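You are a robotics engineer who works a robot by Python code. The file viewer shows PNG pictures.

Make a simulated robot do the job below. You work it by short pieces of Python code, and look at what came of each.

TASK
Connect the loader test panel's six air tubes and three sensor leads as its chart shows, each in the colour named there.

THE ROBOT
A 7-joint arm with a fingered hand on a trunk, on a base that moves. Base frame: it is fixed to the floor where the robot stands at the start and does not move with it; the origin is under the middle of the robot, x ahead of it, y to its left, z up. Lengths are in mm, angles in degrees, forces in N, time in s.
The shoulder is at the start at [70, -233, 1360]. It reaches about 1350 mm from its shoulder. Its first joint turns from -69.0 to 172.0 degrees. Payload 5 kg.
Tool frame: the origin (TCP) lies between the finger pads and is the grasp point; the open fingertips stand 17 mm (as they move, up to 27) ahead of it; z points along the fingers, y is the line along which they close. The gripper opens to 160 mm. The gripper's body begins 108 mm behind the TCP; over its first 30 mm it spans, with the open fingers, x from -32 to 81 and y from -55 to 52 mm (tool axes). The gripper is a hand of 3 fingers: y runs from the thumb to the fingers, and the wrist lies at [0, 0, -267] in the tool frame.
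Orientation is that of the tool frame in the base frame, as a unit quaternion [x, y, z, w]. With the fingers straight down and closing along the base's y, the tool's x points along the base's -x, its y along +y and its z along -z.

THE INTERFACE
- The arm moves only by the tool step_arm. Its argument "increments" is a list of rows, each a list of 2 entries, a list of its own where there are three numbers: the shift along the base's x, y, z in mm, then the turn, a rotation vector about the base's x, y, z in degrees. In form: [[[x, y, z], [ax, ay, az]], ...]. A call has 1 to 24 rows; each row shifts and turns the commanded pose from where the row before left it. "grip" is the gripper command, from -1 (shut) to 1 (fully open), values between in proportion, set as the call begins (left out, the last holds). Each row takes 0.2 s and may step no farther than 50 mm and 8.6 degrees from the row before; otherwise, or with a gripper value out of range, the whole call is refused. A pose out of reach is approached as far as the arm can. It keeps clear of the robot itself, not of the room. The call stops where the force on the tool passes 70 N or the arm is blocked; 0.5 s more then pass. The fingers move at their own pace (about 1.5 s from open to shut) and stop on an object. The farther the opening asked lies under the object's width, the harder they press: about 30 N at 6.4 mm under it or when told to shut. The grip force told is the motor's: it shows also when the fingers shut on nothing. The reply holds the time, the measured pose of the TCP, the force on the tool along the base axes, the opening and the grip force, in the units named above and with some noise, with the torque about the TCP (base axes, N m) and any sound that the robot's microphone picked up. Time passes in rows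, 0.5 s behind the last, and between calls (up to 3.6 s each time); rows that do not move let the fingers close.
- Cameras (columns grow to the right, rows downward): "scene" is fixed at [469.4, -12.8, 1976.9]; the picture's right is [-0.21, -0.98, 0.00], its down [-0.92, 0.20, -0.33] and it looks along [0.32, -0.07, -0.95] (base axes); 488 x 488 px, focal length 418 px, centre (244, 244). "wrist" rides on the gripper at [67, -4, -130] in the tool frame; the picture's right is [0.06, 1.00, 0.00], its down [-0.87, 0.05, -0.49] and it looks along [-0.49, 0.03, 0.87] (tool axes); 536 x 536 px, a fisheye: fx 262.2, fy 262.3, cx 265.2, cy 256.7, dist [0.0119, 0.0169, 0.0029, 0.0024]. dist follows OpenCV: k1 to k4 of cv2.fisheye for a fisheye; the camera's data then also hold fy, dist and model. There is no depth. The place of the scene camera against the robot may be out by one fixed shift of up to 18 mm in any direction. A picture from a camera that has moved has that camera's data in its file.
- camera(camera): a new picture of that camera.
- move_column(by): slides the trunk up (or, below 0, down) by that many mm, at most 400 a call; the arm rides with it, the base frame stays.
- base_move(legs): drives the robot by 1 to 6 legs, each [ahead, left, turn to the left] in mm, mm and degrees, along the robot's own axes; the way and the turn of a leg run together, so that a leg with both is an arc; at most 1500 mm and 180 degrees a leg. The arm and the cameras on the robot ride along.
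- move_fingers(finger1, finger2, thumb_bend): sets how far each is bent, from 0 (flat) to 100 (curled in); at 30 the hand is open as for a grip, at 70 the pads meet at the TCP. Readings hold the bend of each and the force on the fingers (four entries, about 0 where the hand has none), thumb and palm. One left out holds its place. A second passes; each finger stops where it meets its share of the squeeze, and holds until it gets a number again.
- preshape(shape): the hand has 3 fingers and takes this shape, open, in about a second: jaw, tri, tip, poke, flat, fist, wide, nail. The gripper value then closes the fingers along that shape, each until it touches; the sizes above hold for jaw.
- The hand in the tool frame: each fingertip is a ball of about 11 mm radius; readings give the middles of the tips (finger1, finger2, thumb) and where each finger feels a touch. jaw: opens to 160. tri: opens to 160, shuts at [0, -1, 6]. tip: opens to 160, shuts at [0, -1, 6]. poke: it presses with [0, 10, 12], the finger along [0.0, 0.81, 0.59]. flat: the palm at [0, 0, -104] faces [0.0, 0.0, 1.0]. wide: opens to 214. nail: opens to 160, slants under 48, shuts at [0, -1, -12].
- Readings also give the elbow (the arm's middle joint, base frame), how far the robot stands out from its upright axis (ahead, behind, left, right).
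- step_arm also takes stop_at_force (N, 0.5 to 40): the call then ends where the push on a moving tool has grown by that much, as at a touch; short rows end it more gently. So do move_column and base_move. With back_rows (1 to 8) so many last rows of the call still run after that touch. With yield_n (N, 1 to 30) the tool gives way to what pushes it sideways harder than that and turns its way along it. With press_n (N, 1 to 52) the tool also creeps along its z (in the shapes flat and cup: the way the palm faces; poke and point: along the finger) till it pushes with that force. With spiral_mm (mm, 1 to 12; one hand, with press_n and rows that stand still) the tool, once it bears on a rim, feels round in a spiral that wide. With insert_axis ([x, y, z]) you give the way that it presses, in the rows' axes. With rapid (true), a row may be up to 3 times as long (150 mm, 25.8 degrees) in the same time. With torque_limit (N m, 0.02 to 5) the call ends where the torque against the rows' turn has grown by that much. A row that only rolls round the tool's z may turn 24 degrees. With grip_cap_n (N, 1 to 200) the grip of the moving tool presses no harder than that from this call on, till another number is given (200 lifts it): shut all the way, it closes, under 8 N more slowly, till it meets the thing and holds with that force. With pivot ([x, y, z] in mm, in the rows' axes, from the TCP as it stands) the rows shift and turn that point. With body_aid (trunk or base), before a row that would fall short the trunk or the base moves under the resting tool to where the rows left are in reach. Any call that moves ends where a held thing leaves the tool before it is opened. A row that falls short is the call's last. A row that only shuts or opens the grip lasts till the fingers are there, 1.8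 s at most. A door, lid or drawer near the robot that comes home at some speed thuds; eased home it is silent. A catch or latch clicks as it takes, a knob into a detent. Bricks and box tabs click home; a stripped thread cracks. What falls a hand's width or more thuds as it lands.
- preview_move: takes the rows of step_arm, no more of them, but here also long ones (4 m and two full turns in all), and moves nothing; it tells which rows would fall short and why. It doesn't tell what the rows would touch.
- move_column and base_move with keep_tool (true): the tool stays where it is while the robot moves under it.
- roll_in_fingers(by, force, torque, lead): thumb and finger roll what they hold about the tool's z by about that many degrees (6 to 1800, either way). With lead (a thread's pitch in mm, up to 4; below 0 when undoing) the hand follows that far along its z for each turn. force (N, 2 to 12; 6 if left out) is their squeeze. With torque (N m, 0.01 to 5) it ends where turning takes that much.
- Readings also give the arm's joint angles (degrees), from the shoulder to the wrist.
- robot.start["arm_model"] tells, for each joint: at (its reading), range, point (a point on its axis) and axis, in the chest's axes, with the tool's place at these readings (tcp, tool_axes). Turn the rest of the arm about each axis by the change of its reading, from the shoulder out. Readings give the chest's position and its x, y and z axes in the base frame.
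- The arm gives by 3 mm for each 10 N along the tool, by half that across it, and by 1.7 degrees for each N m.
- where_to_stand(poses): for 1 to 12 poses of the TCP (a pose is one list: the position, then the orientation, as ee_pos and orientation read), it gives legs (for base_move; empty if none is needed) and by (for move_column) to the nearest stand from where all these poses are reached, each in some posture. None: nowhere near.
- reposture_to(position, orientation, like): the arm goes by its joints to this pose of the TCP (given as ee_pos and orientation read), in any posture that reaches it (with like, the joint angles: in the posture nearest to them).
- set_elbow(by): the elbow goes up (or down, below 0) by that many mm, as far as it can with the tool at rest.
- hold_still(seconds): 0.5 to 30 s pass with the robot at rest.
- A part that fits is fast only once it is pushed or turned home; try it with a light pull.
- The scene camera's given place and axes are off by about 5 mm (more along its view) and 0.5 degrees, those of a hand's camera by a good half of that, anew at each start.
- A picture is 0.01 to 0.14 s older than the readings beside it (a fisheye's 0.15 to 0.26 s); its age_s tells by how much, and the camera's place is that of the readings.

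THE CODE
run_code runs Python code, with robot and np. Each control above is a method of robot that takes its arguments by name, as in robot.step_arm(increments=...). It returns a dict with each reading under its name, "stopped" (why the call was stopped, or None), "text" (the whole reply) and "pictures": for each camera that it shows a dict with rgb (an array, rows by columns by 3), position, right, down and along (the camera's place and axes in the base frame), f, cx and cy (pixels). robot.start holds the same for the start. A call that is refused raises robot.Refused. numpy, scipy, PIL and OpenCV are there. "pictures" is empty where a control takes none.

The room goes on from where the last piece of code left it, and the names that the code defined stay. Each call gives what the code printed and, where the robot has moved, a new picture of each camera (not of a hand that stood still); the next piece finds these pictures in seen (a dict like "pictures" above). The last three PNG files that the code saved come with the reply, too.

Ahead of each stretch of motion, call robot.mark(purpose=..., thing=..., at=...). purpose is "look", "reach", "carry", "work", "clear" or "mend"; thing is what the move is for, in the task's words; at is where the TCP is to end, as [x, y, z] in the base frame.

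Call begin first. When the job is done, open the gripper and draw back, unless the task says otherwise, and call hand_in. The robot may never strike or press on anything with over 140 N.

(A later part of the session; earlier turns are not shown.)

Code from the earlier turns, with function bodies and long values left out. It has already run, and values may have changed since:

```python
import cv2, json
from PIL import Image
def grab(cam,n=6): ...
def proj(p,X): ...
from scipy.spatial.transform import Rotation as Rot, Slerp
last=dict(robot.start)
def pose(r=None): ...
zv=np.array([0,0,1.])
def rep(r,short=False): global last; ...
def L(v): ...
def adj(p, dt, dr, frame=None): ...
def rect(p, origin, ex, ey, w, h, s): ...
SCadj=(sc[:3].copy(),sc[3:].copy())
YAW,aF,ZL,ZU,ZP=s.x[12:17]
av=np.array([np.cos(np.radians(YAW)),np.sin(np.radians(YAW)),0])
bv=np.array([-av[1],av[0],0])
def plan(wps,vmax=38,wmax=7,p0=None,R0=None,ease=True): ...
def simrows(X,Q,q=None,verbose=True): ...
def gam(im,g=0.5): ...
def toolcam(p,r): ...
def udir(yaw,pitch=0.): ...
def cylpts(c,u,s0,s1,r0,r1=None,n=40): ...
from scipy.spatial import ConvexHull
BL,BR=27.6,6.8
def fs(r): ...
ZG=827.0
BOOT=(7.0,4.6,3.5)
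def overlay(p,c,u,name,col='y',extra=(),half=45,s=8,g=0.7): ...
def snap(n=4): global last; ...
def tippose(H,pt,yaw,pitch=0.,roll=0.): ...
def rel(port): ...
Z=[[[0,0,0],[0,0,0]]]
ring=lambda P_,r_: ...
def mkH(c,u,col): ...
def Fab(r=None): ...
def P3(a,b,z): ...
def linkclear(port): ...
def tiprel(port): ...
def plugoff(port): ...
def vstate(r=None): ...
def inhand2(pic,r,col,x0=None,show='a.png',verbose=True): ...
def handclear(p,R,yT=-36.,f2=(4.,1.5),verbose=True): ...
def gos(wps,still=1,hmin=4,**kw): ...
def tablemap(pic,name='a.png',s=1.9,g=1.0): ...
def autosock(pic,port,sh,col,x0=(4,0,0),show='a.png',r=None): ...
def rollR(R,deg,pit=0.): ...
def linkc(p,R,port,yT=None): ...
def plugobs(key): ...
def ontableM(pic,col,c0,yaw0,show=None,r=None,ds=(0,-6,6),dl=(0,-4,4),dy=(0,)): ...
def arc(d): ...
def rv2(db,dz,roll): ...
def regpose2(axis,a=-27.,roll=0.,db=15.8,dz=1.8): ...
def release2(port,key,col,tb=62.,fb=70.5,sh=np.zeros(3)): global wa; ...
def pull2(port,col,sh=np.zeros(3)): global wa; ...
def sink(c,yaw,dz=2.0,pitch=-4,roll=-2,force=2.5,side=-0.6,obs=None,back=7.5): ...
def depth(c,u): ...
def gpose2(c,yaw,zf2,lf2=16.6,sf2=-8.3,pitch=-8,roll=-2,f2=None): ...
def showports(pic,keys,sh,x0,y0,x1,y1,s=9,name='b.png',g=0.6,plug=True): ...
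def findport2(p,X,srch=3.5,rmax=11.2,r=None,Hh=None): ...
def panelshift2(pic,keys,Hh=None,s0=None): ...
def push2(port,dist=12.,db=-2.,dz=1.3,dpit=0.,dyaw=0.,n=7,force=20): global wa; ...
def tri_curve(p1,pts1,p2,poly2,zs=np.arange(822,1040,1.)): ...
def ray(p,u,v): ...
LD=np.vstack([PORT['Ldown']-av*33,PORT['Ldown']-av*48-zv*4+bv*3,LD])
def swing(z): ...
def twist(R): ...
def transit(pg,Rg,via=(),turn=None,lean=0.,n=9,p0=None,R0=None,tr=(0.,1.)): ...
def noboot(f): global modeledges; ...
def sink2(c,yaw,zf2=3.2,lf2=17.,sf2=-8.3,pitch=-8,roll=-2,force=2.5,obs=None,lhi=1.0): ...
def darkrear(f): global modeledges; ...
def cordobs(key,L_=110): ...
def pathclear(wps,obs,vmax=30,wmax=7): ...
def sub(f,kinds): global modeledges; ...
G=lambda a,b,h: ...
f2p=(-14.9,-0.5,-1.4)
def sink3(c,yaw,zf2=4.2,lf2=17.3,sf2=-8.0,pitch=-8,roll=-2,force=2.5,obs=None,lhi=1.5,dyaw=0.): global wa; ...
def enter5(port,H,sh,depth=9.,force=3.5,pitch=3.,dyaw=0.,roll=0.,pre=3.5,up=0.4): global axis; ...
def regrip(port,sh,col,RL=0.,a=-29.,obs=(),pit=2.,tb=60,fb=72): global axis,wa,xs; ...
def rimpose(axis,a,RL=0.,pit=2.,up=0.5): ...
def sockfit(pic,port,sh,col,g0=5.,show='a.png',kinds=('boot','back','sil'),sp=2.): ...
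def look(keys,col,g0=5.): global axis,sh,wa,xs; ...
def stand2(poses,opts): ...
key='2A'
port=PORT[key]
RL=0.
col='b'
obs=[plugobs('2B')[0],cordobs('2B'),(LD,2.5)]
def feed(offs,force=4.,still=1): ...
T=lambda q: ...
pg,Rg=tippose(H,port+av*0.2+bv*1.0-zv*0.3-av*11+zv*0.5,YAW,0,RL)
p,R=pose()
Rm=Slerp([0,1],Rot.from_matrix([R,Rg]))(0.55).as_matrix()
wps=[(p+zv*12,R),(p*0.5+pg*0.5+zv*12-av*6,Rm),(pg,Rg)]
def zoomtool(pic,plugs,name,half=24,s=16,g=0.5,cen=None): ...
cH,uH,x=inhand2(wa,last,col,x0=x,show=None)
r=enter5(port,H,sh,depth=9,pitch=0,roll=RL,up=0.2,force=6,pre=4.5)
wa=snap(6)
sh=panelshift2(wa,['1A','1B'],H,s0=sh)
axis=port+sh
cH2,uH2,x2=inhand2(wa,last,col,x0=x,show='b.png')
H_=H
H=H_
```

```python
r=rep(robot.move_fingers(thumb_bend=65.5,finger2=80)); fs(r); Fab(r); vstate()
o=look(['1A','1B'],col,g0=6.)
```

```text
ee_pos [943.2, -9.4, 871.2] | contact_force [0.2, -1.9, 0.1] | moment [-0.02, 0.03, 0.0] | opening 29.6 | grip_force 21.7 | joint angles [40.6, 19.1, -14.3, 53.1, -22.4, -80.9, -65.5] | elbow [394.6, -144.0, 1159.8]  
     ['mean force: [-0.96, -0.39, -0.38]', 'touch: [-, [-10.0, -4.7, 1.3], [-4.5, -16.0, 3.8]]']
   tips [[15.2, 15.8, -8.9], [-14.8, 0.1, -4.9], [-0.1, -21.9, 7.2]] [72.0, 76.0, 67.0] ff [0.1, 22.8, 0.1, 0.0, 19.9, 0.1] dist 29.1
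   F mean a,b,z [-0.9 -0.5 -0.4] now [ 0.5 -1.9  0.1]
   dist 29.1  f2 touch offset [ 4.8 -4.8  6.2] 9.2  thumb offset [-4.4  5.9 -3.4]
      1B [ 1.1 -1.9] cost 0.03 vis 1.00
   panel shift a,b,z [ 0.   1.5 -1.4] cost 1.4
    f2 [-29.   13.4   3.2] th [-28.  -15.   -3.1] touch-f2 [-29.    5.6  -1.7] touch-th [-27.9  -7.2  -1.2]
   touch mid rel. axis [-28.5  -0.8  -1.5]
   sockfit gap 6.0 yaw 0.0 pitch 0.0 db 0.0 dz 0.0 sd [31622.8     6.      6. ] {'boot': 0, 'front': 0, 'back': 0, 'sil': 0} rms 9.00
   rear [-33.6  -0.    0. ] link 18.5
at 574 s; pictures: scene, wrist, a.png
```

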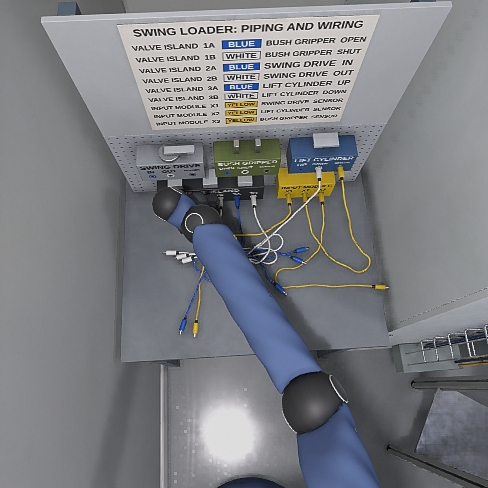

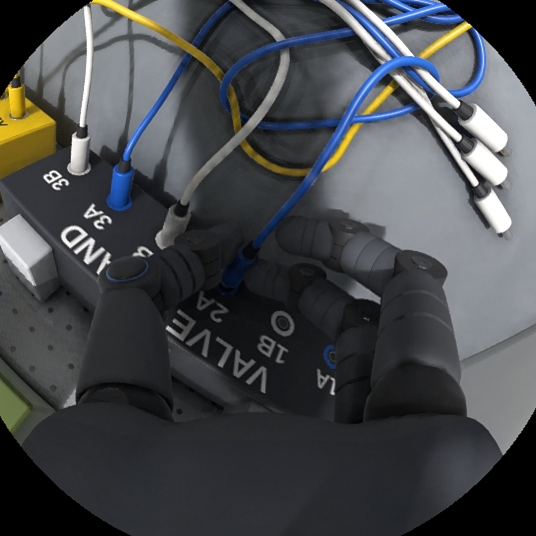

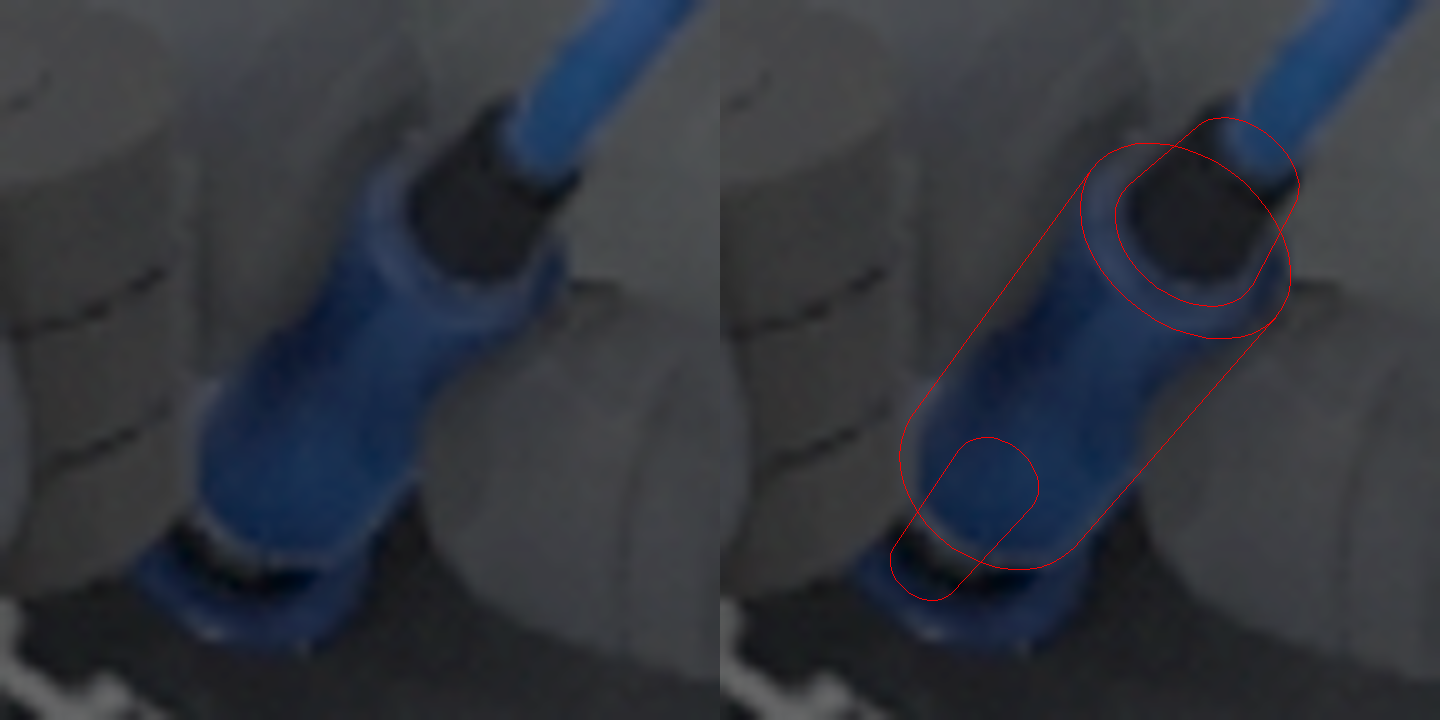

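```python
rows=[[L(av*1.6+zv*0.4),[0,0,0]]]+[[L((av*10.5-bv*1.2+zv*0.6)/6),[0,0,0]]]*6+Z*2
r=rep(robot.step_arm(increments=rows,stop_at_force=20)); fs(r); F=Fab(r); vstate()
o=look(['1A','1B'],col,1.)
```

```text
ee_pos [951.1, -9.9, 870.2] | contact_force [-15.1, -1.6, 0.3] | moment [0.03, -0.05, -0.15] | opening 28.6 | grip_force 23.4 | joint angles [41.9, 19.2, -15.3, 50.8, -22.1, -79.6, -65.7] | elbow [401.3, -140.5, 1167.1]  
     ['mean force: [-13.77, -0.55, -0.26]', 'touch: [-, [-9.6, -3.8, 0.0], [-5.1, -15.8, 2.3]]', "joints allow a turn about the tool's z of: [360.0, -210.0]", 'heard: snap']
   tips [[15.2, 15.8, -8.9], [-15.3, 2.1, -5.3], [0.0, -20.9, 7.2]] [72.0, 76.0, 67.0] ff [0.0, 23.9, 0.0, 0.0, 22.8, 0.0] dist 30.3
   F mean a,b,z [-13.5  -2.6  -0.3] now [-14.7  -3.8   0.3]
   dist 30.3  f2 touch offset [ 5.7 -5.9  5.3] 9.8  thumb offset [-5.1  5.1 -4.9]
      1B [-0.5 -1.1] cost 0.09 vis 0.90
   panel shift a,b,z [ 0.8  0.3 -1.1] cost 0.5
    f2 [-21.2  15.6   2.4] th [-20.1 -14.1  -3.9] touch-f2 [-21.8   6.6  -1.4] touch-th [-19.6  -6.2  -0.2]
   touch mid rel. axis [-20.7   0.2  -0.8]
   sockfit gap 0.7 yaw -1.2 pitch -0.4 db 0.0 dz -0.0 sd [3.5 0.8 5.9] {'boot': 10, 'front': 0, 'back': 0, 'sil': 0} rms 0.09
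   rear [-28.3   0.6   0.2] link 9.7
at 576 s; pictures: scene, wrist, a.png
```

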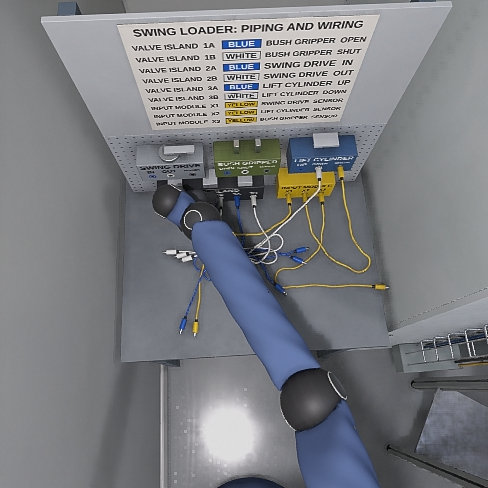

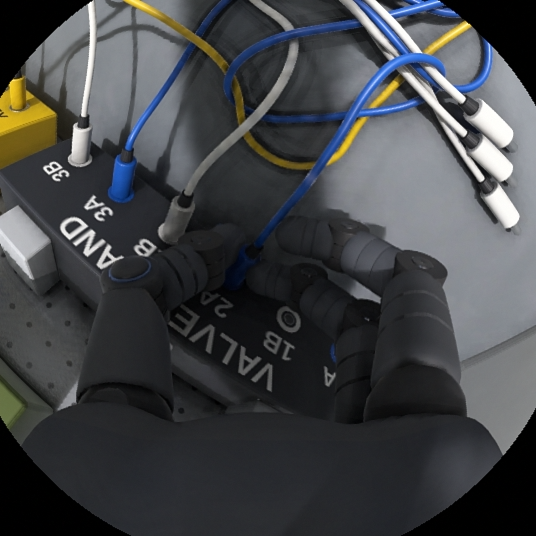

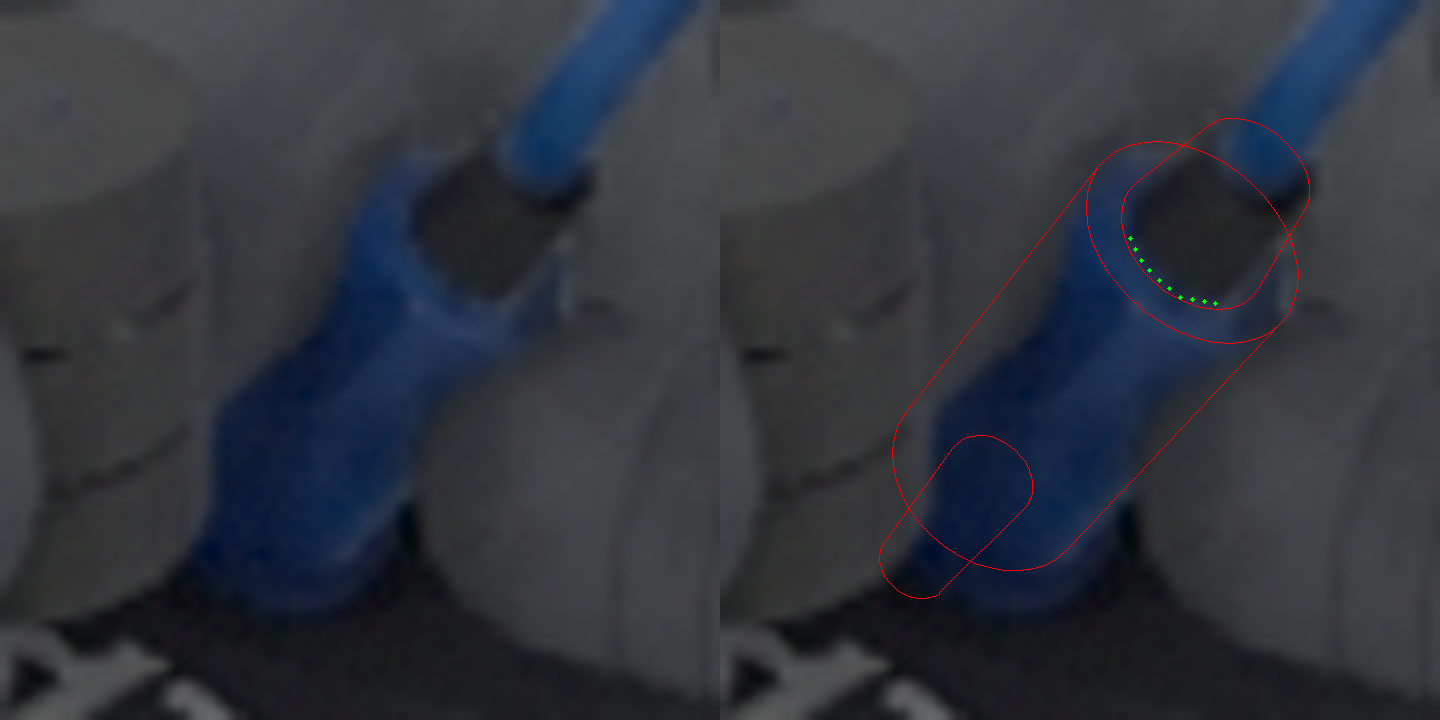

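```python
f=pull2(port,col,sh); print('pull',f,'link',linkclear(port))
if f>2.5:
    release2(port,key,col,60.5,71,sh)
    sc=adj(grab('scene',6),*SCadj); tablemap(sc,'c.png')
```

```text
F mean a,b,z [-13.5  -2.6  -0.3] now [-14.7  -3.8   0.3]
ee_pos [950.5, -9.1, 869.9] | contact_force [3.5, -4.7, 1.0] | moment [0.02, 0.0, -0.1] | opening 29.1 | grip_force 23.2 | joint angles [41.4, 19.3, -15.1, 51.8, -22.1, -79.9, -65.5] | elbow [397.8, -145.3, 1165.5]  
     ['mean force: [3.85, -4.36, 1.09]', 'touch: [-, [-10.6, -5.6, 1.1], [-5.1, -15.6, 2.2]]', "joints allow a turn about the tool's z of: [360.0, -210.0]"]
   F mean a,b,z [ 4.4 -3.7  1.1] now [ 4.2 -4.1  1. ]
    f2 [-22.9  15.5   1.4] th [-21.2 -14.   -3.8] touch-f2 [-21.6   6.7  -2.3] touch-th [-21.5  -4.6  -0.8]
pull 4.4478760051921595 link 11.207884458534009
ee_pos [949.0, -8.6, 869.7] | contact_force [-0.1, 0.1, -0.4] | moment [0.01, 0.01, -0.02] | opening 40.5 | grip_force 0.1 | joint angles [41.3, 19.2, -15.1, 52.0, -22.3, -79.9, -65.5] | elbow [397.3, -141.7, 1165.3]  
     ['mean force: [1.3, -1.69, 0.31]']
   tips [[15.2, 15.8, -8.9], [-14.7, 11.4, 5.7], [-0.2, -35.5, 5.1]] [72.0, 70.0, 59.0] ff [0.1, 0.1, 0.1, 0.0, 0.0, 0.0] dist 49.1
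   F mean a,b,z [ 1.5 -1.5  0.3] now [-0.1  0.1 -0.4]
    f2 [-26.1  23.2 -11.6] th [-17.8 -23.1   2.3]
at 578 s; pictures: scene, wrist, a.png, b.png, c.png
```

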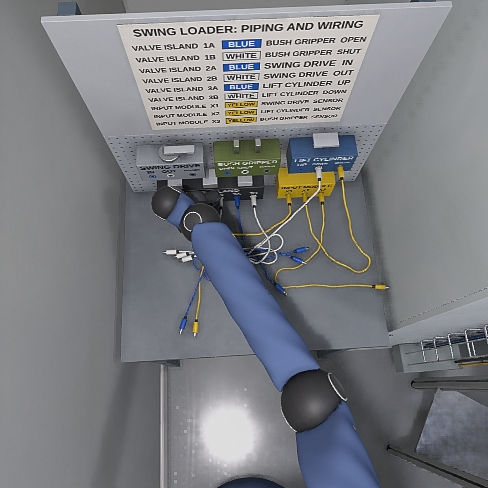

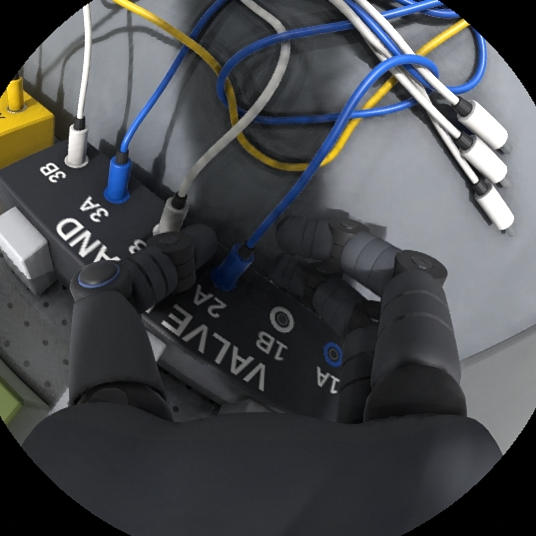

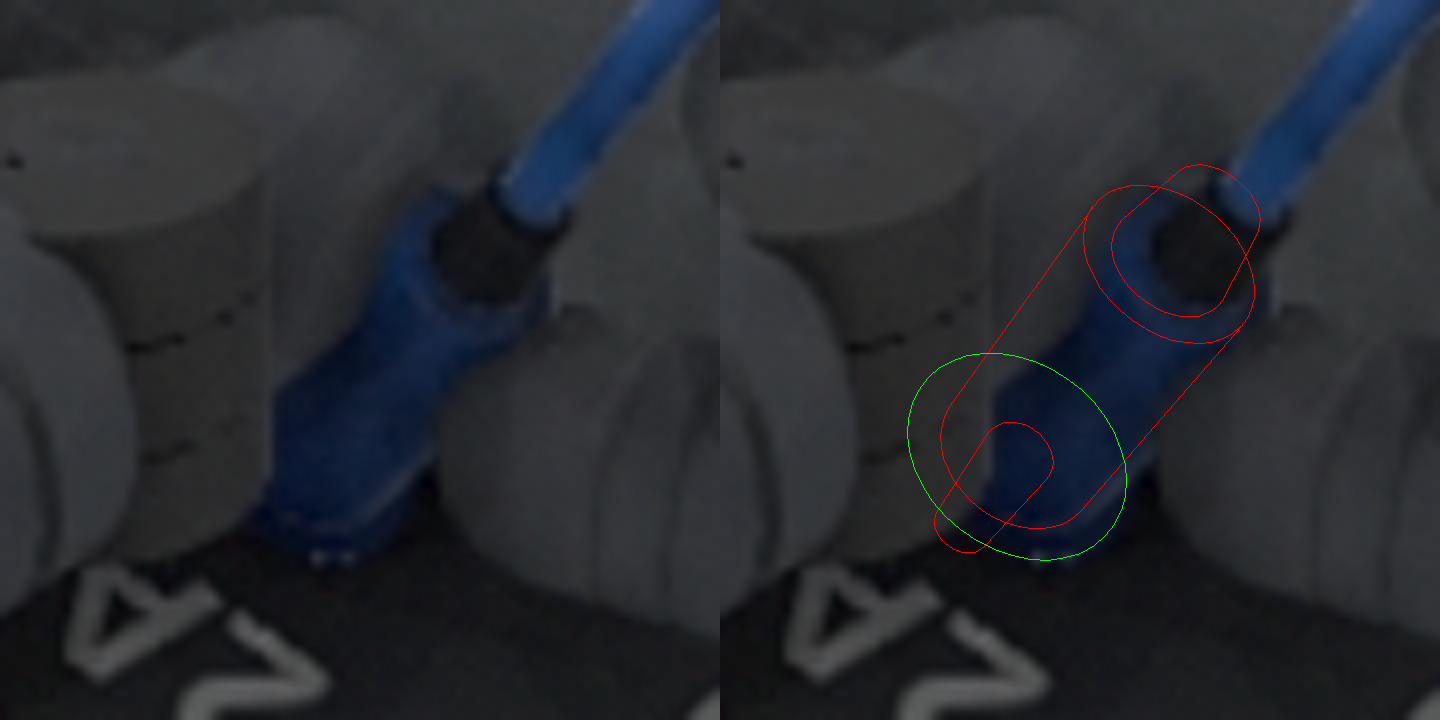

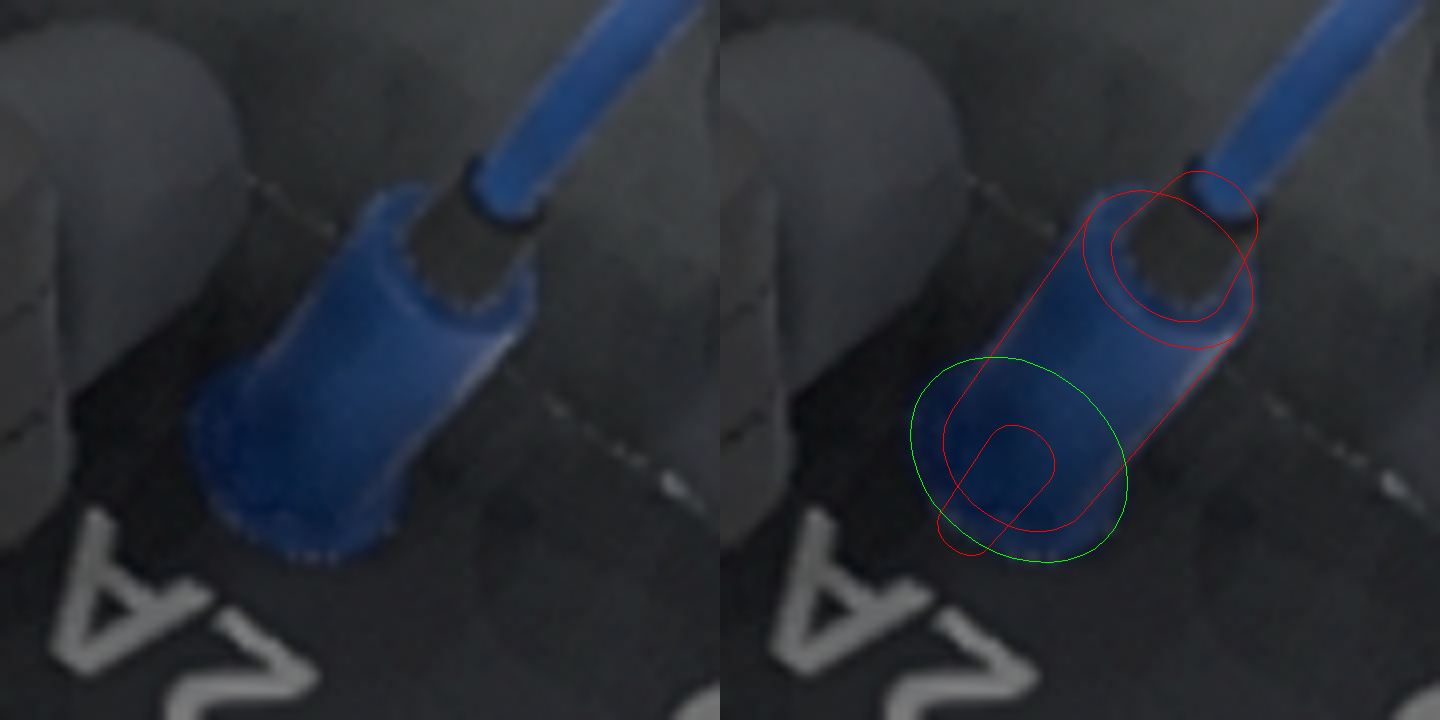

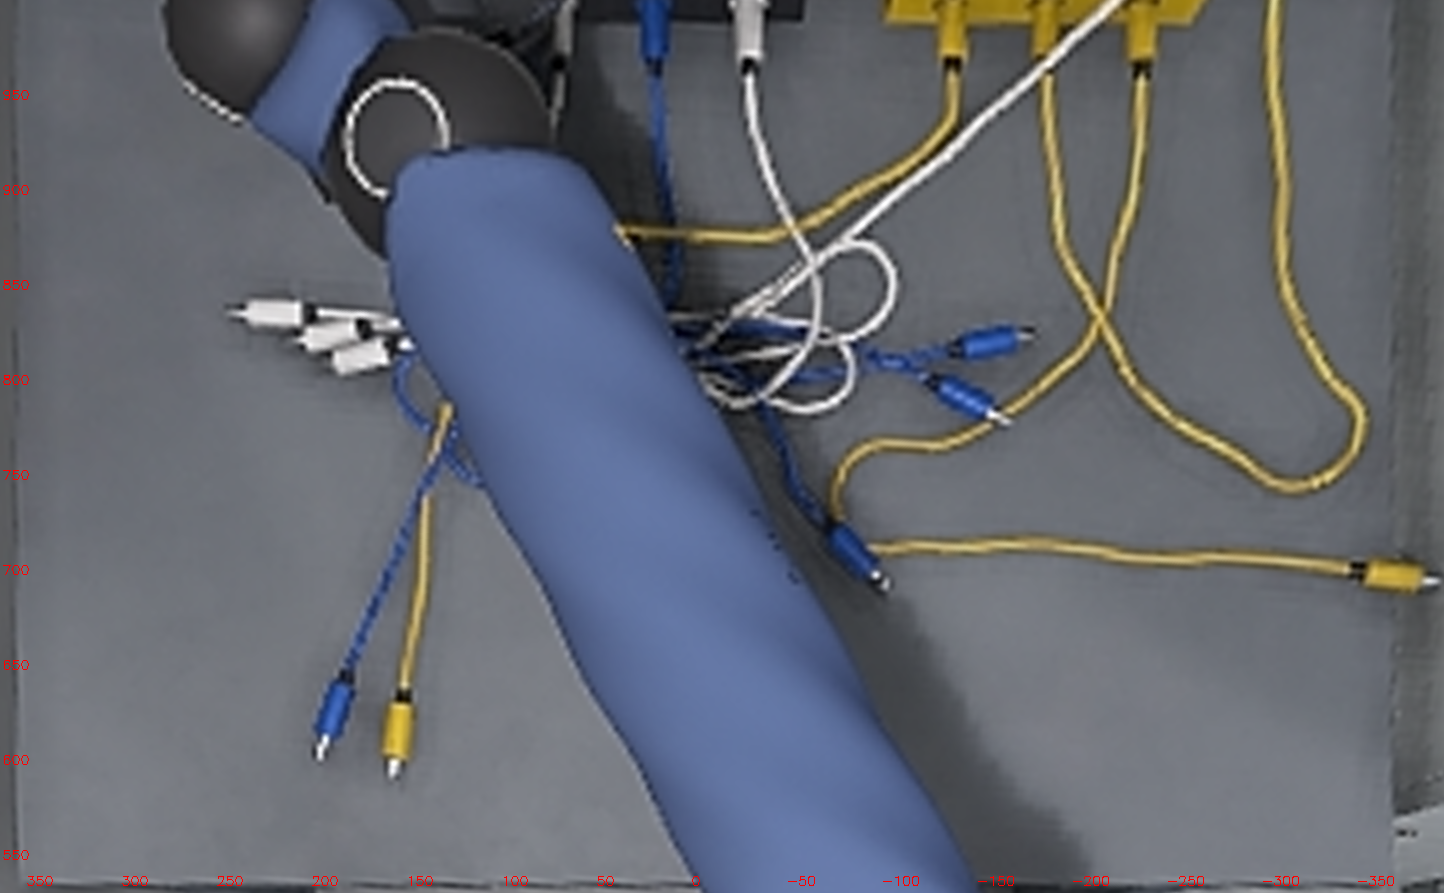

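```python
wa=snap(16); W_2A=wa
im=gam(wa['rgb'],0.75)[0:260,180:536]; Image.fromarray(cv2.resize(im,None,fx=4,fy=4,interpolation=cv2.INTER_CUBIC)).save('a.png')
def localmap(pic,a1,b1,da,db,s,name,z=824,g=0.75,step=20):
    im=rect(pic,P3(a1,b1,z),-bv,-av,db,da,s); im=gam(im,g).copy()
    for a_ in range(int(np.ceil((a1-da)/step))*step,a1,step): cv2.putText(im,str(a_),(2,int((a1-a_)*s)+4),0,0.45,(255,0,0),1)
    for b_ in range(int(np.ceil((b1-db)/step))*step,b1,step): cv2.putText(im,str(b_),(int((b1-b_)*s)-12,im.shape[0]-8),0,0.45,(255,0,0),1)
    Image.fromarray(im).save(name)
localmap(wa,930,280,210,340,4.4,'b.png')
```

```text
at 578 s; pictures: a.png, b.png
```

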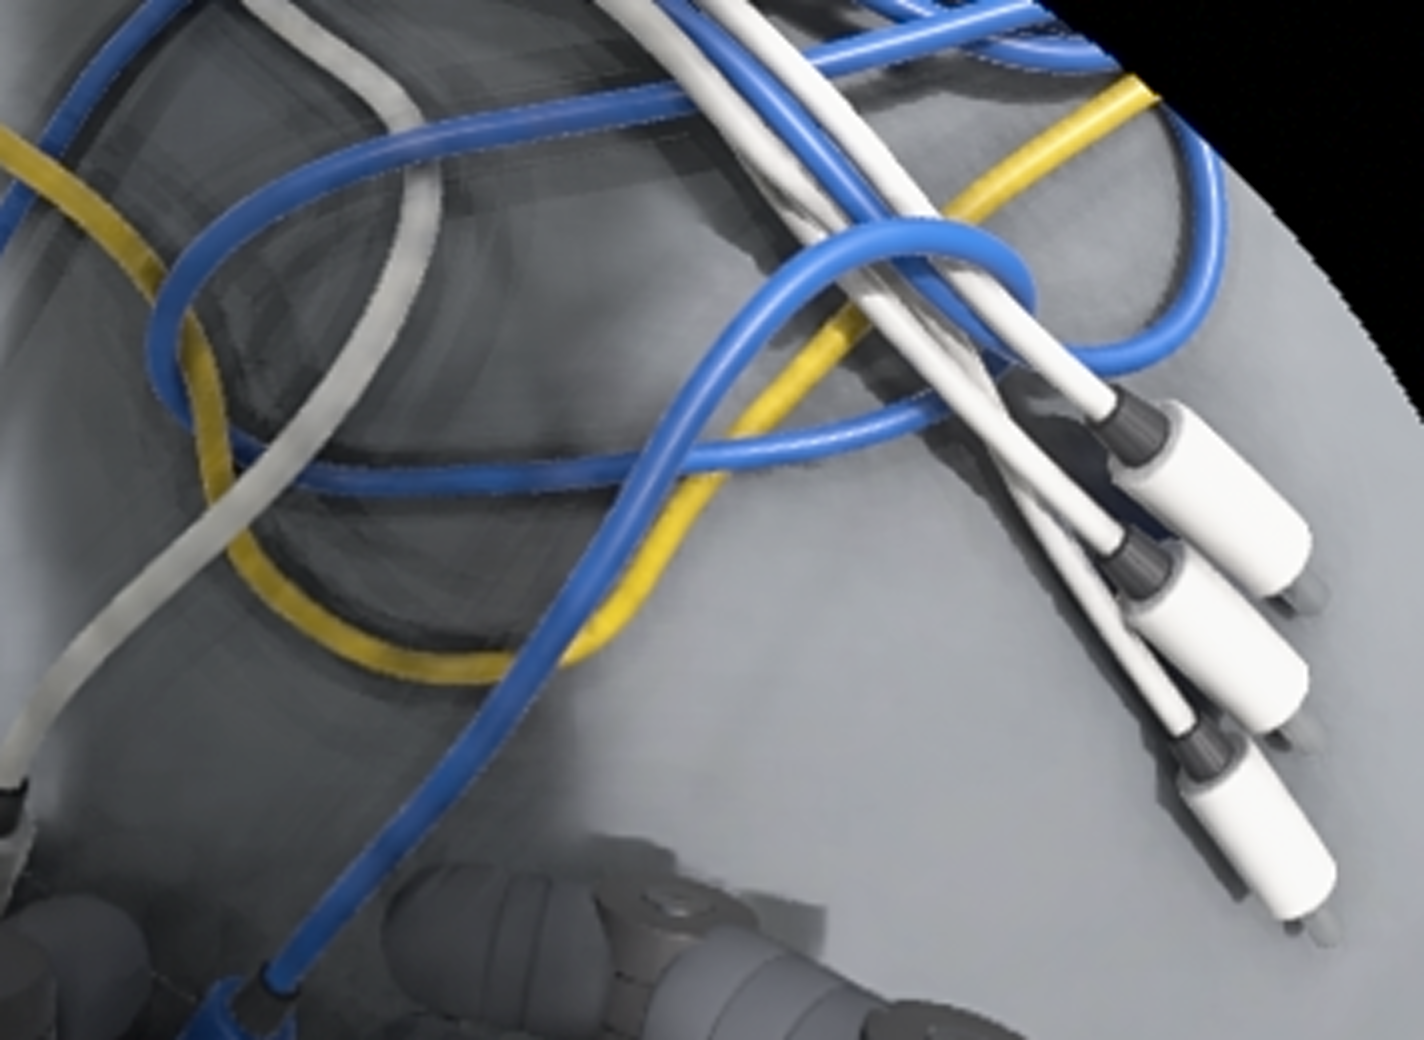

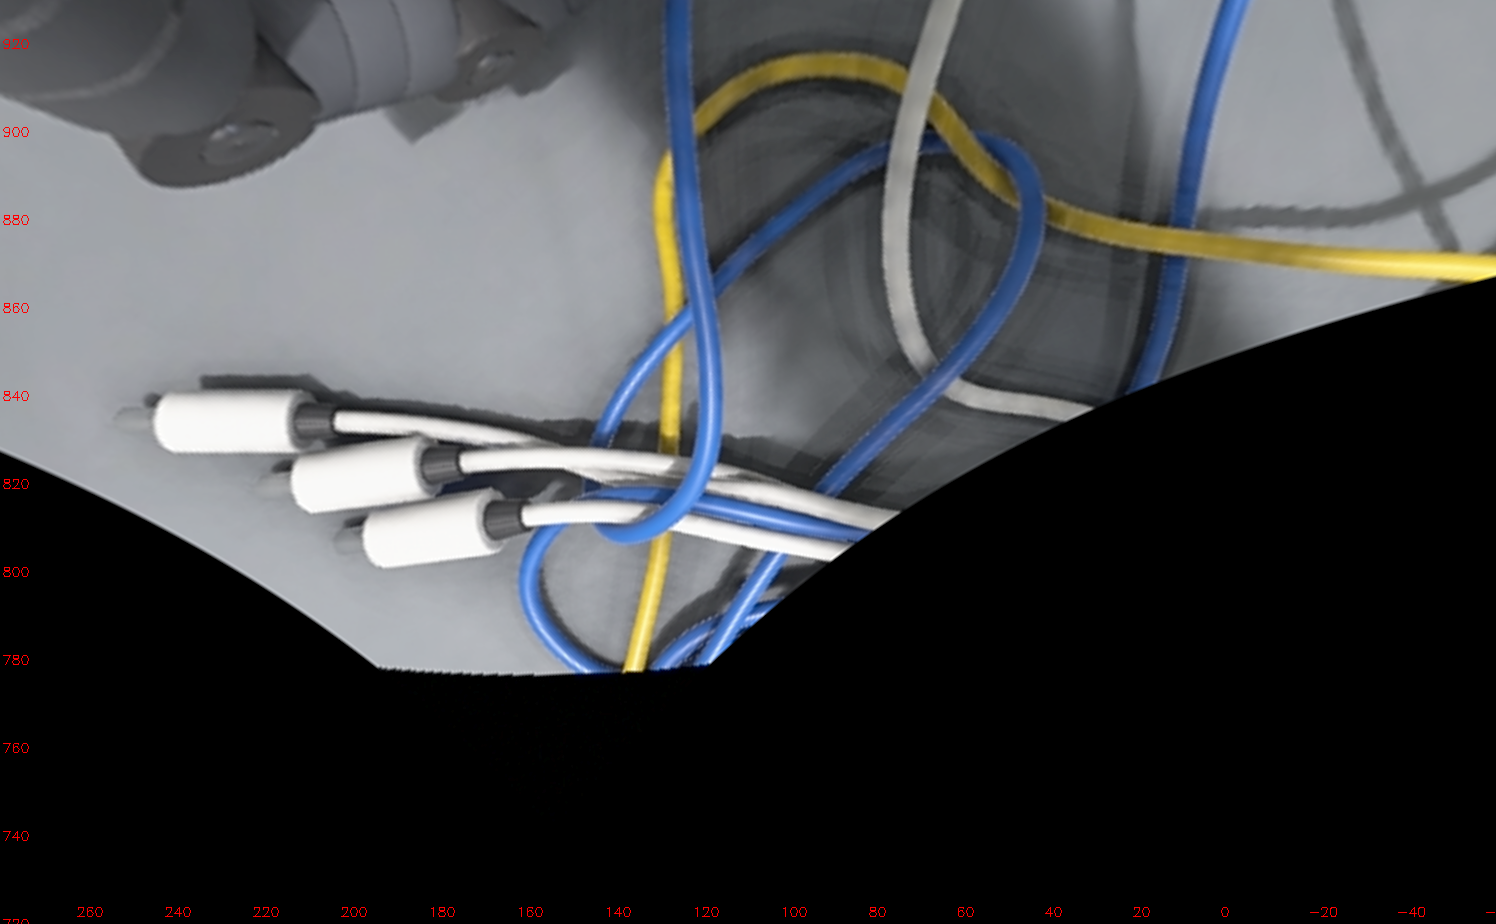

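```python
WP={}
for nm_,(a_,b_,h_) in dict(w4=(835,228,88),w5=(822,198,98),w6=(810,182,100)).items():
    WP[nm_]=ontableM(wa,'w',P3(a_,b_,ZG),YAW+h_,None,ds=(0,-5,5),dl=(0,-3,3))
def showplugs(pic,Ps,name,s=5,half=75):
    uv=proj(pic,np.mean([c_ for c_,_ in Ps],0)); x0=int(np.clip(uv[0]-half,0,536-2*half)); y0=int(np.clip(uv[1]-half,0,536-2*half))
    im=cv2.resize(gam(pic['rgb'],0.9)[y0:y0+2*half,x0:x0+2*half],None,fx=s,fy=s,interpolation=cv2.INTER_CUBIC); raw=im.copy()
    T=lambda q:np.round((q-[x0,y0]+.5)*s-.5).astype(np.int32)
    for c_,u_ in Ps:
        u_=udir(u_) if np.isscalar(u_) else u_
        for a_,b_,r0,r1 in [(-BL/2,BL/2,BR,BR),(BL/2,BL/2+12.5,3,2.55),(-BL/2-BOOT[0],-BL/2,BOOT[2],BOOT[1])]:
            q=proj(pic,cylpts(c_,u_,a_,b_,r0,r1)); cv2.polylines(im,[T(q[ConvexHull(q).vertices])],True,(255,0,0),1)
    Image.fromarray(np.hstack([raw,im])).save(name)
showplugs(wa,list(WP.values()),'a.png')
obs=[plugobs('2B')[0],cordobs('2B'),plugobs('2A')[0],cordobs('2A'),(LD,2.5)]
c,yw=WP['w6']; p,R=pose()
pg,Rg=gpose2(c,YAW+103,42,6,-2,-8,-2,f2p)
w0=(p-av*3+zv*14,R); w1_=(p-av*14+zv*44,R)
wps=[w0,w1_]+transit(pg,Rg,via=[P3(880,160,915)],turn=100,n=5,p0=w1_[0],R0=w1_[1])
X,Q=pathclear(wps,obs)
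for hd in (103,115,125):
    pk=gpose2(P3(778,245,ZG),YAW+hd,4.2,17.3,-8,-8,-2,f2p); rows,X2,Q2=plan([pk],p0=pg,R0=Rg); simrows(list(X)+list(X2),list(Q)+list(Q2)); handclear(*pk,-38,f2p[1:])
```

```text
ontableM a,b 834.4 222.7 heading 90.0 pitch -3.5 {'boot': 17, 'front': 17, 'back': 3, 'sil': 26} rms 0.47
ontableM a,b 822.8 193.2 heading 97.6 pitch -9.7 {'boot': 17, 'front': 17, 'back': 2, 'sil': 26} rms 0.51
ontableM a,b 811.2 177.6 heading 100.7 pitch -15.6 {'boot': 17, 'front': 17, 'back': 4, 'sil': 26} rms 0.56
   obs min [  6.1  16.3   4.6   2.4 103.6] at [ 0  0  0  0 19] box 3.7 rows 19
sim end q [  32.   20.    1.   65.  -74.  -64. -127.] min margin 10 min clear 52 rows 19
sim end q [  30.   17.   -4.   67.  -67.  -64. -128.] min margin 10 min clear 52 rows 25
   hand clear {'f1': 160.6, 'f2': 125.6, 'th': 96.7, 'body': 124.0}
sim end q [  32.   19.   -5.   63.  -71.  -60. -137.] min margin 10 min clear 52 rows 25
   hand clear {'f1': 161.0, 'f2': 128.4, 'th': 89.8, 'body': 126.6}
sim end q [  34.   20.   -6.   59.  -74.  -56. -145.] min margin 10 min clear 52 rows 26
   hand clear {'f1': 159.9, 'f2': 130.6, 'th': 84.7, 'body': 125.0}
at 578 s; pictures: a.png
```

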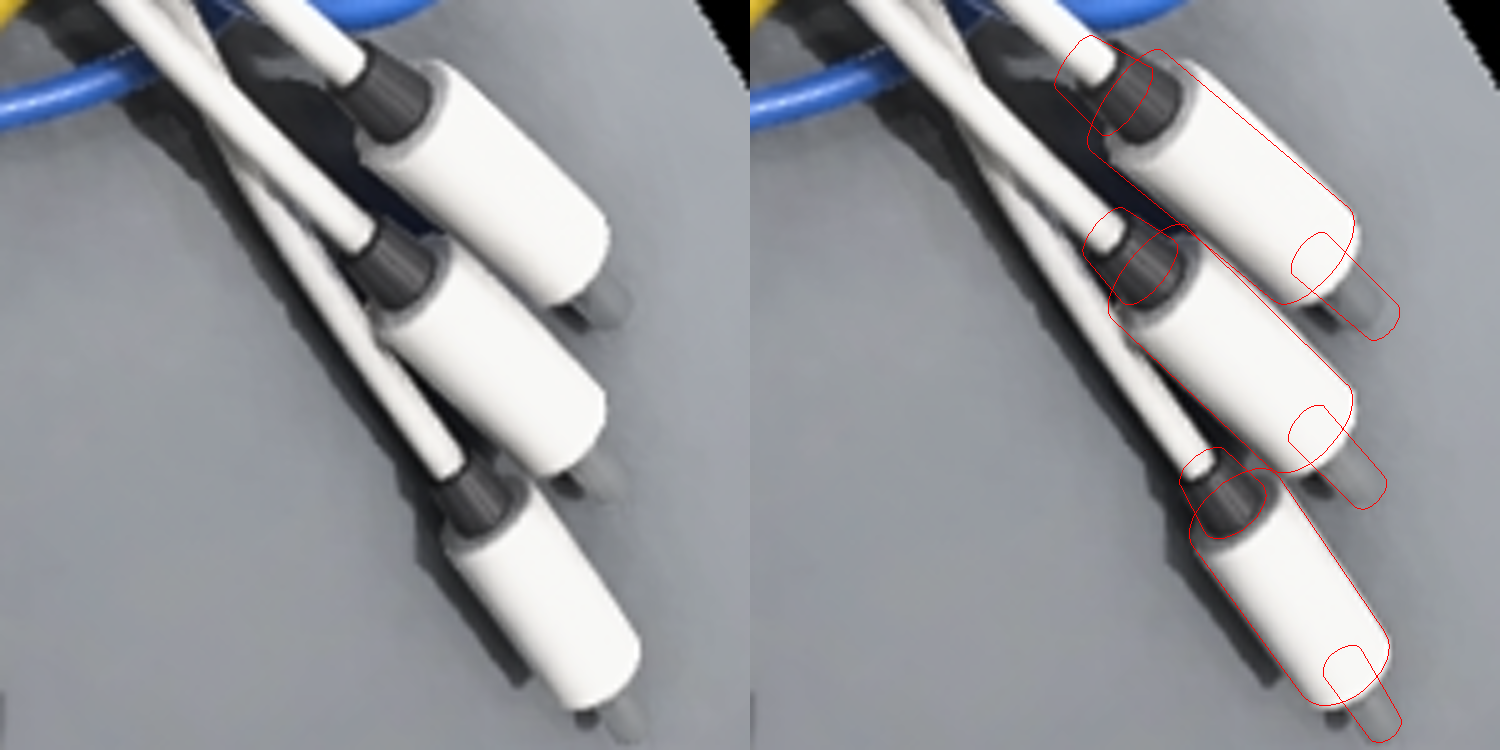

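```python
robot.mark(purpose='reach',thing='white air tube for valve island 1B',at=L(gpose2(c,YAW+103,20,0,-2,-8,-2,f2p)[0]))
r=gos(wps,vmax=30,hmin=3); 
r=rep(robot.move_fingers(thumb_bend=57.5,finger2=75.5)); fs(r)
wa=snap(8); W_h=wa
for nm_ in WP: WP[nm_]=ontableM(wa,'w',WP[nm_][0],WP[nm_][1],'a.png' if nm_=='w6' else None,r=last,ds=(0,-5,5),dl=(0,-3,3))
sc=adj(grab('scene',8),*SCadj); localmap(wa,930,280,260,420,3.5,'b.png'); tablemap(sc,'c.png')
```

```text
sim end q [  32.   20.    1.   65.  -74.  -64. -127.] min margin 10 min clear 52 rows 19
   hand clear start 4 min 7 end 105
ee_pos [830.9, 41.2, 867.8] | contact_force [-0.1, -0.8, 0.1] | moment [0.04, -0.01, -0.03] | opening 38.1 | grip_force 0.1 | joint angles [31.9, 19.1, 3.0, 66.1, -75.5, -66.1, -127.1] | elbow [336.6, -177.9, 1113.5]  
     ["joints allow a turn about the tool's z of: [360.0, -70.0]"]
ee_pos [830.8, 41.3, 868.0] | contact_force [-1.3, 0.3, -0.2] | moment [-0.01, 0.0, -0.02] | opening 43.8 | grip_force 0.1 | joint angles [31.9, 19.1, 3.0, 66.1, -75.5, -66.1, -127.0] | elbow [339.3, -179.7, 1110.2]  
     ['mean force: [0.25, -0.12, -0.08]']
   tips [[15.2, 15.8, -8.9], [-14.9, 0.5, -0.9], [0.7, -37.7, 5.6]] [72.0, 75.0, 57.0] ff [0.1, 0.1, 0.1, 0.0, 0.0, 0.0] dist 41.8
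ontableM a,b 827.6 199.0 heading 138.9 pitch -19.9 {'boot': 13, 'front': 17, 'back': 0, 'sil': 11} rms 0.79
ontableM a,b 821.0 195.6 heading 96.5 pitch -11.4 {'boot': 17, 'front': 17, 'back': 0, 'sil': 25} rms 0.55
ontableM a,b 810.6 176.0 heading 101.3 pitch -26.5 {'boot': 9, 'front': 12, 'back': 3, 'sil': 18} rms 0.74
at 584 s; pictures: scene, wrist, a.png, b.png, c.png
```

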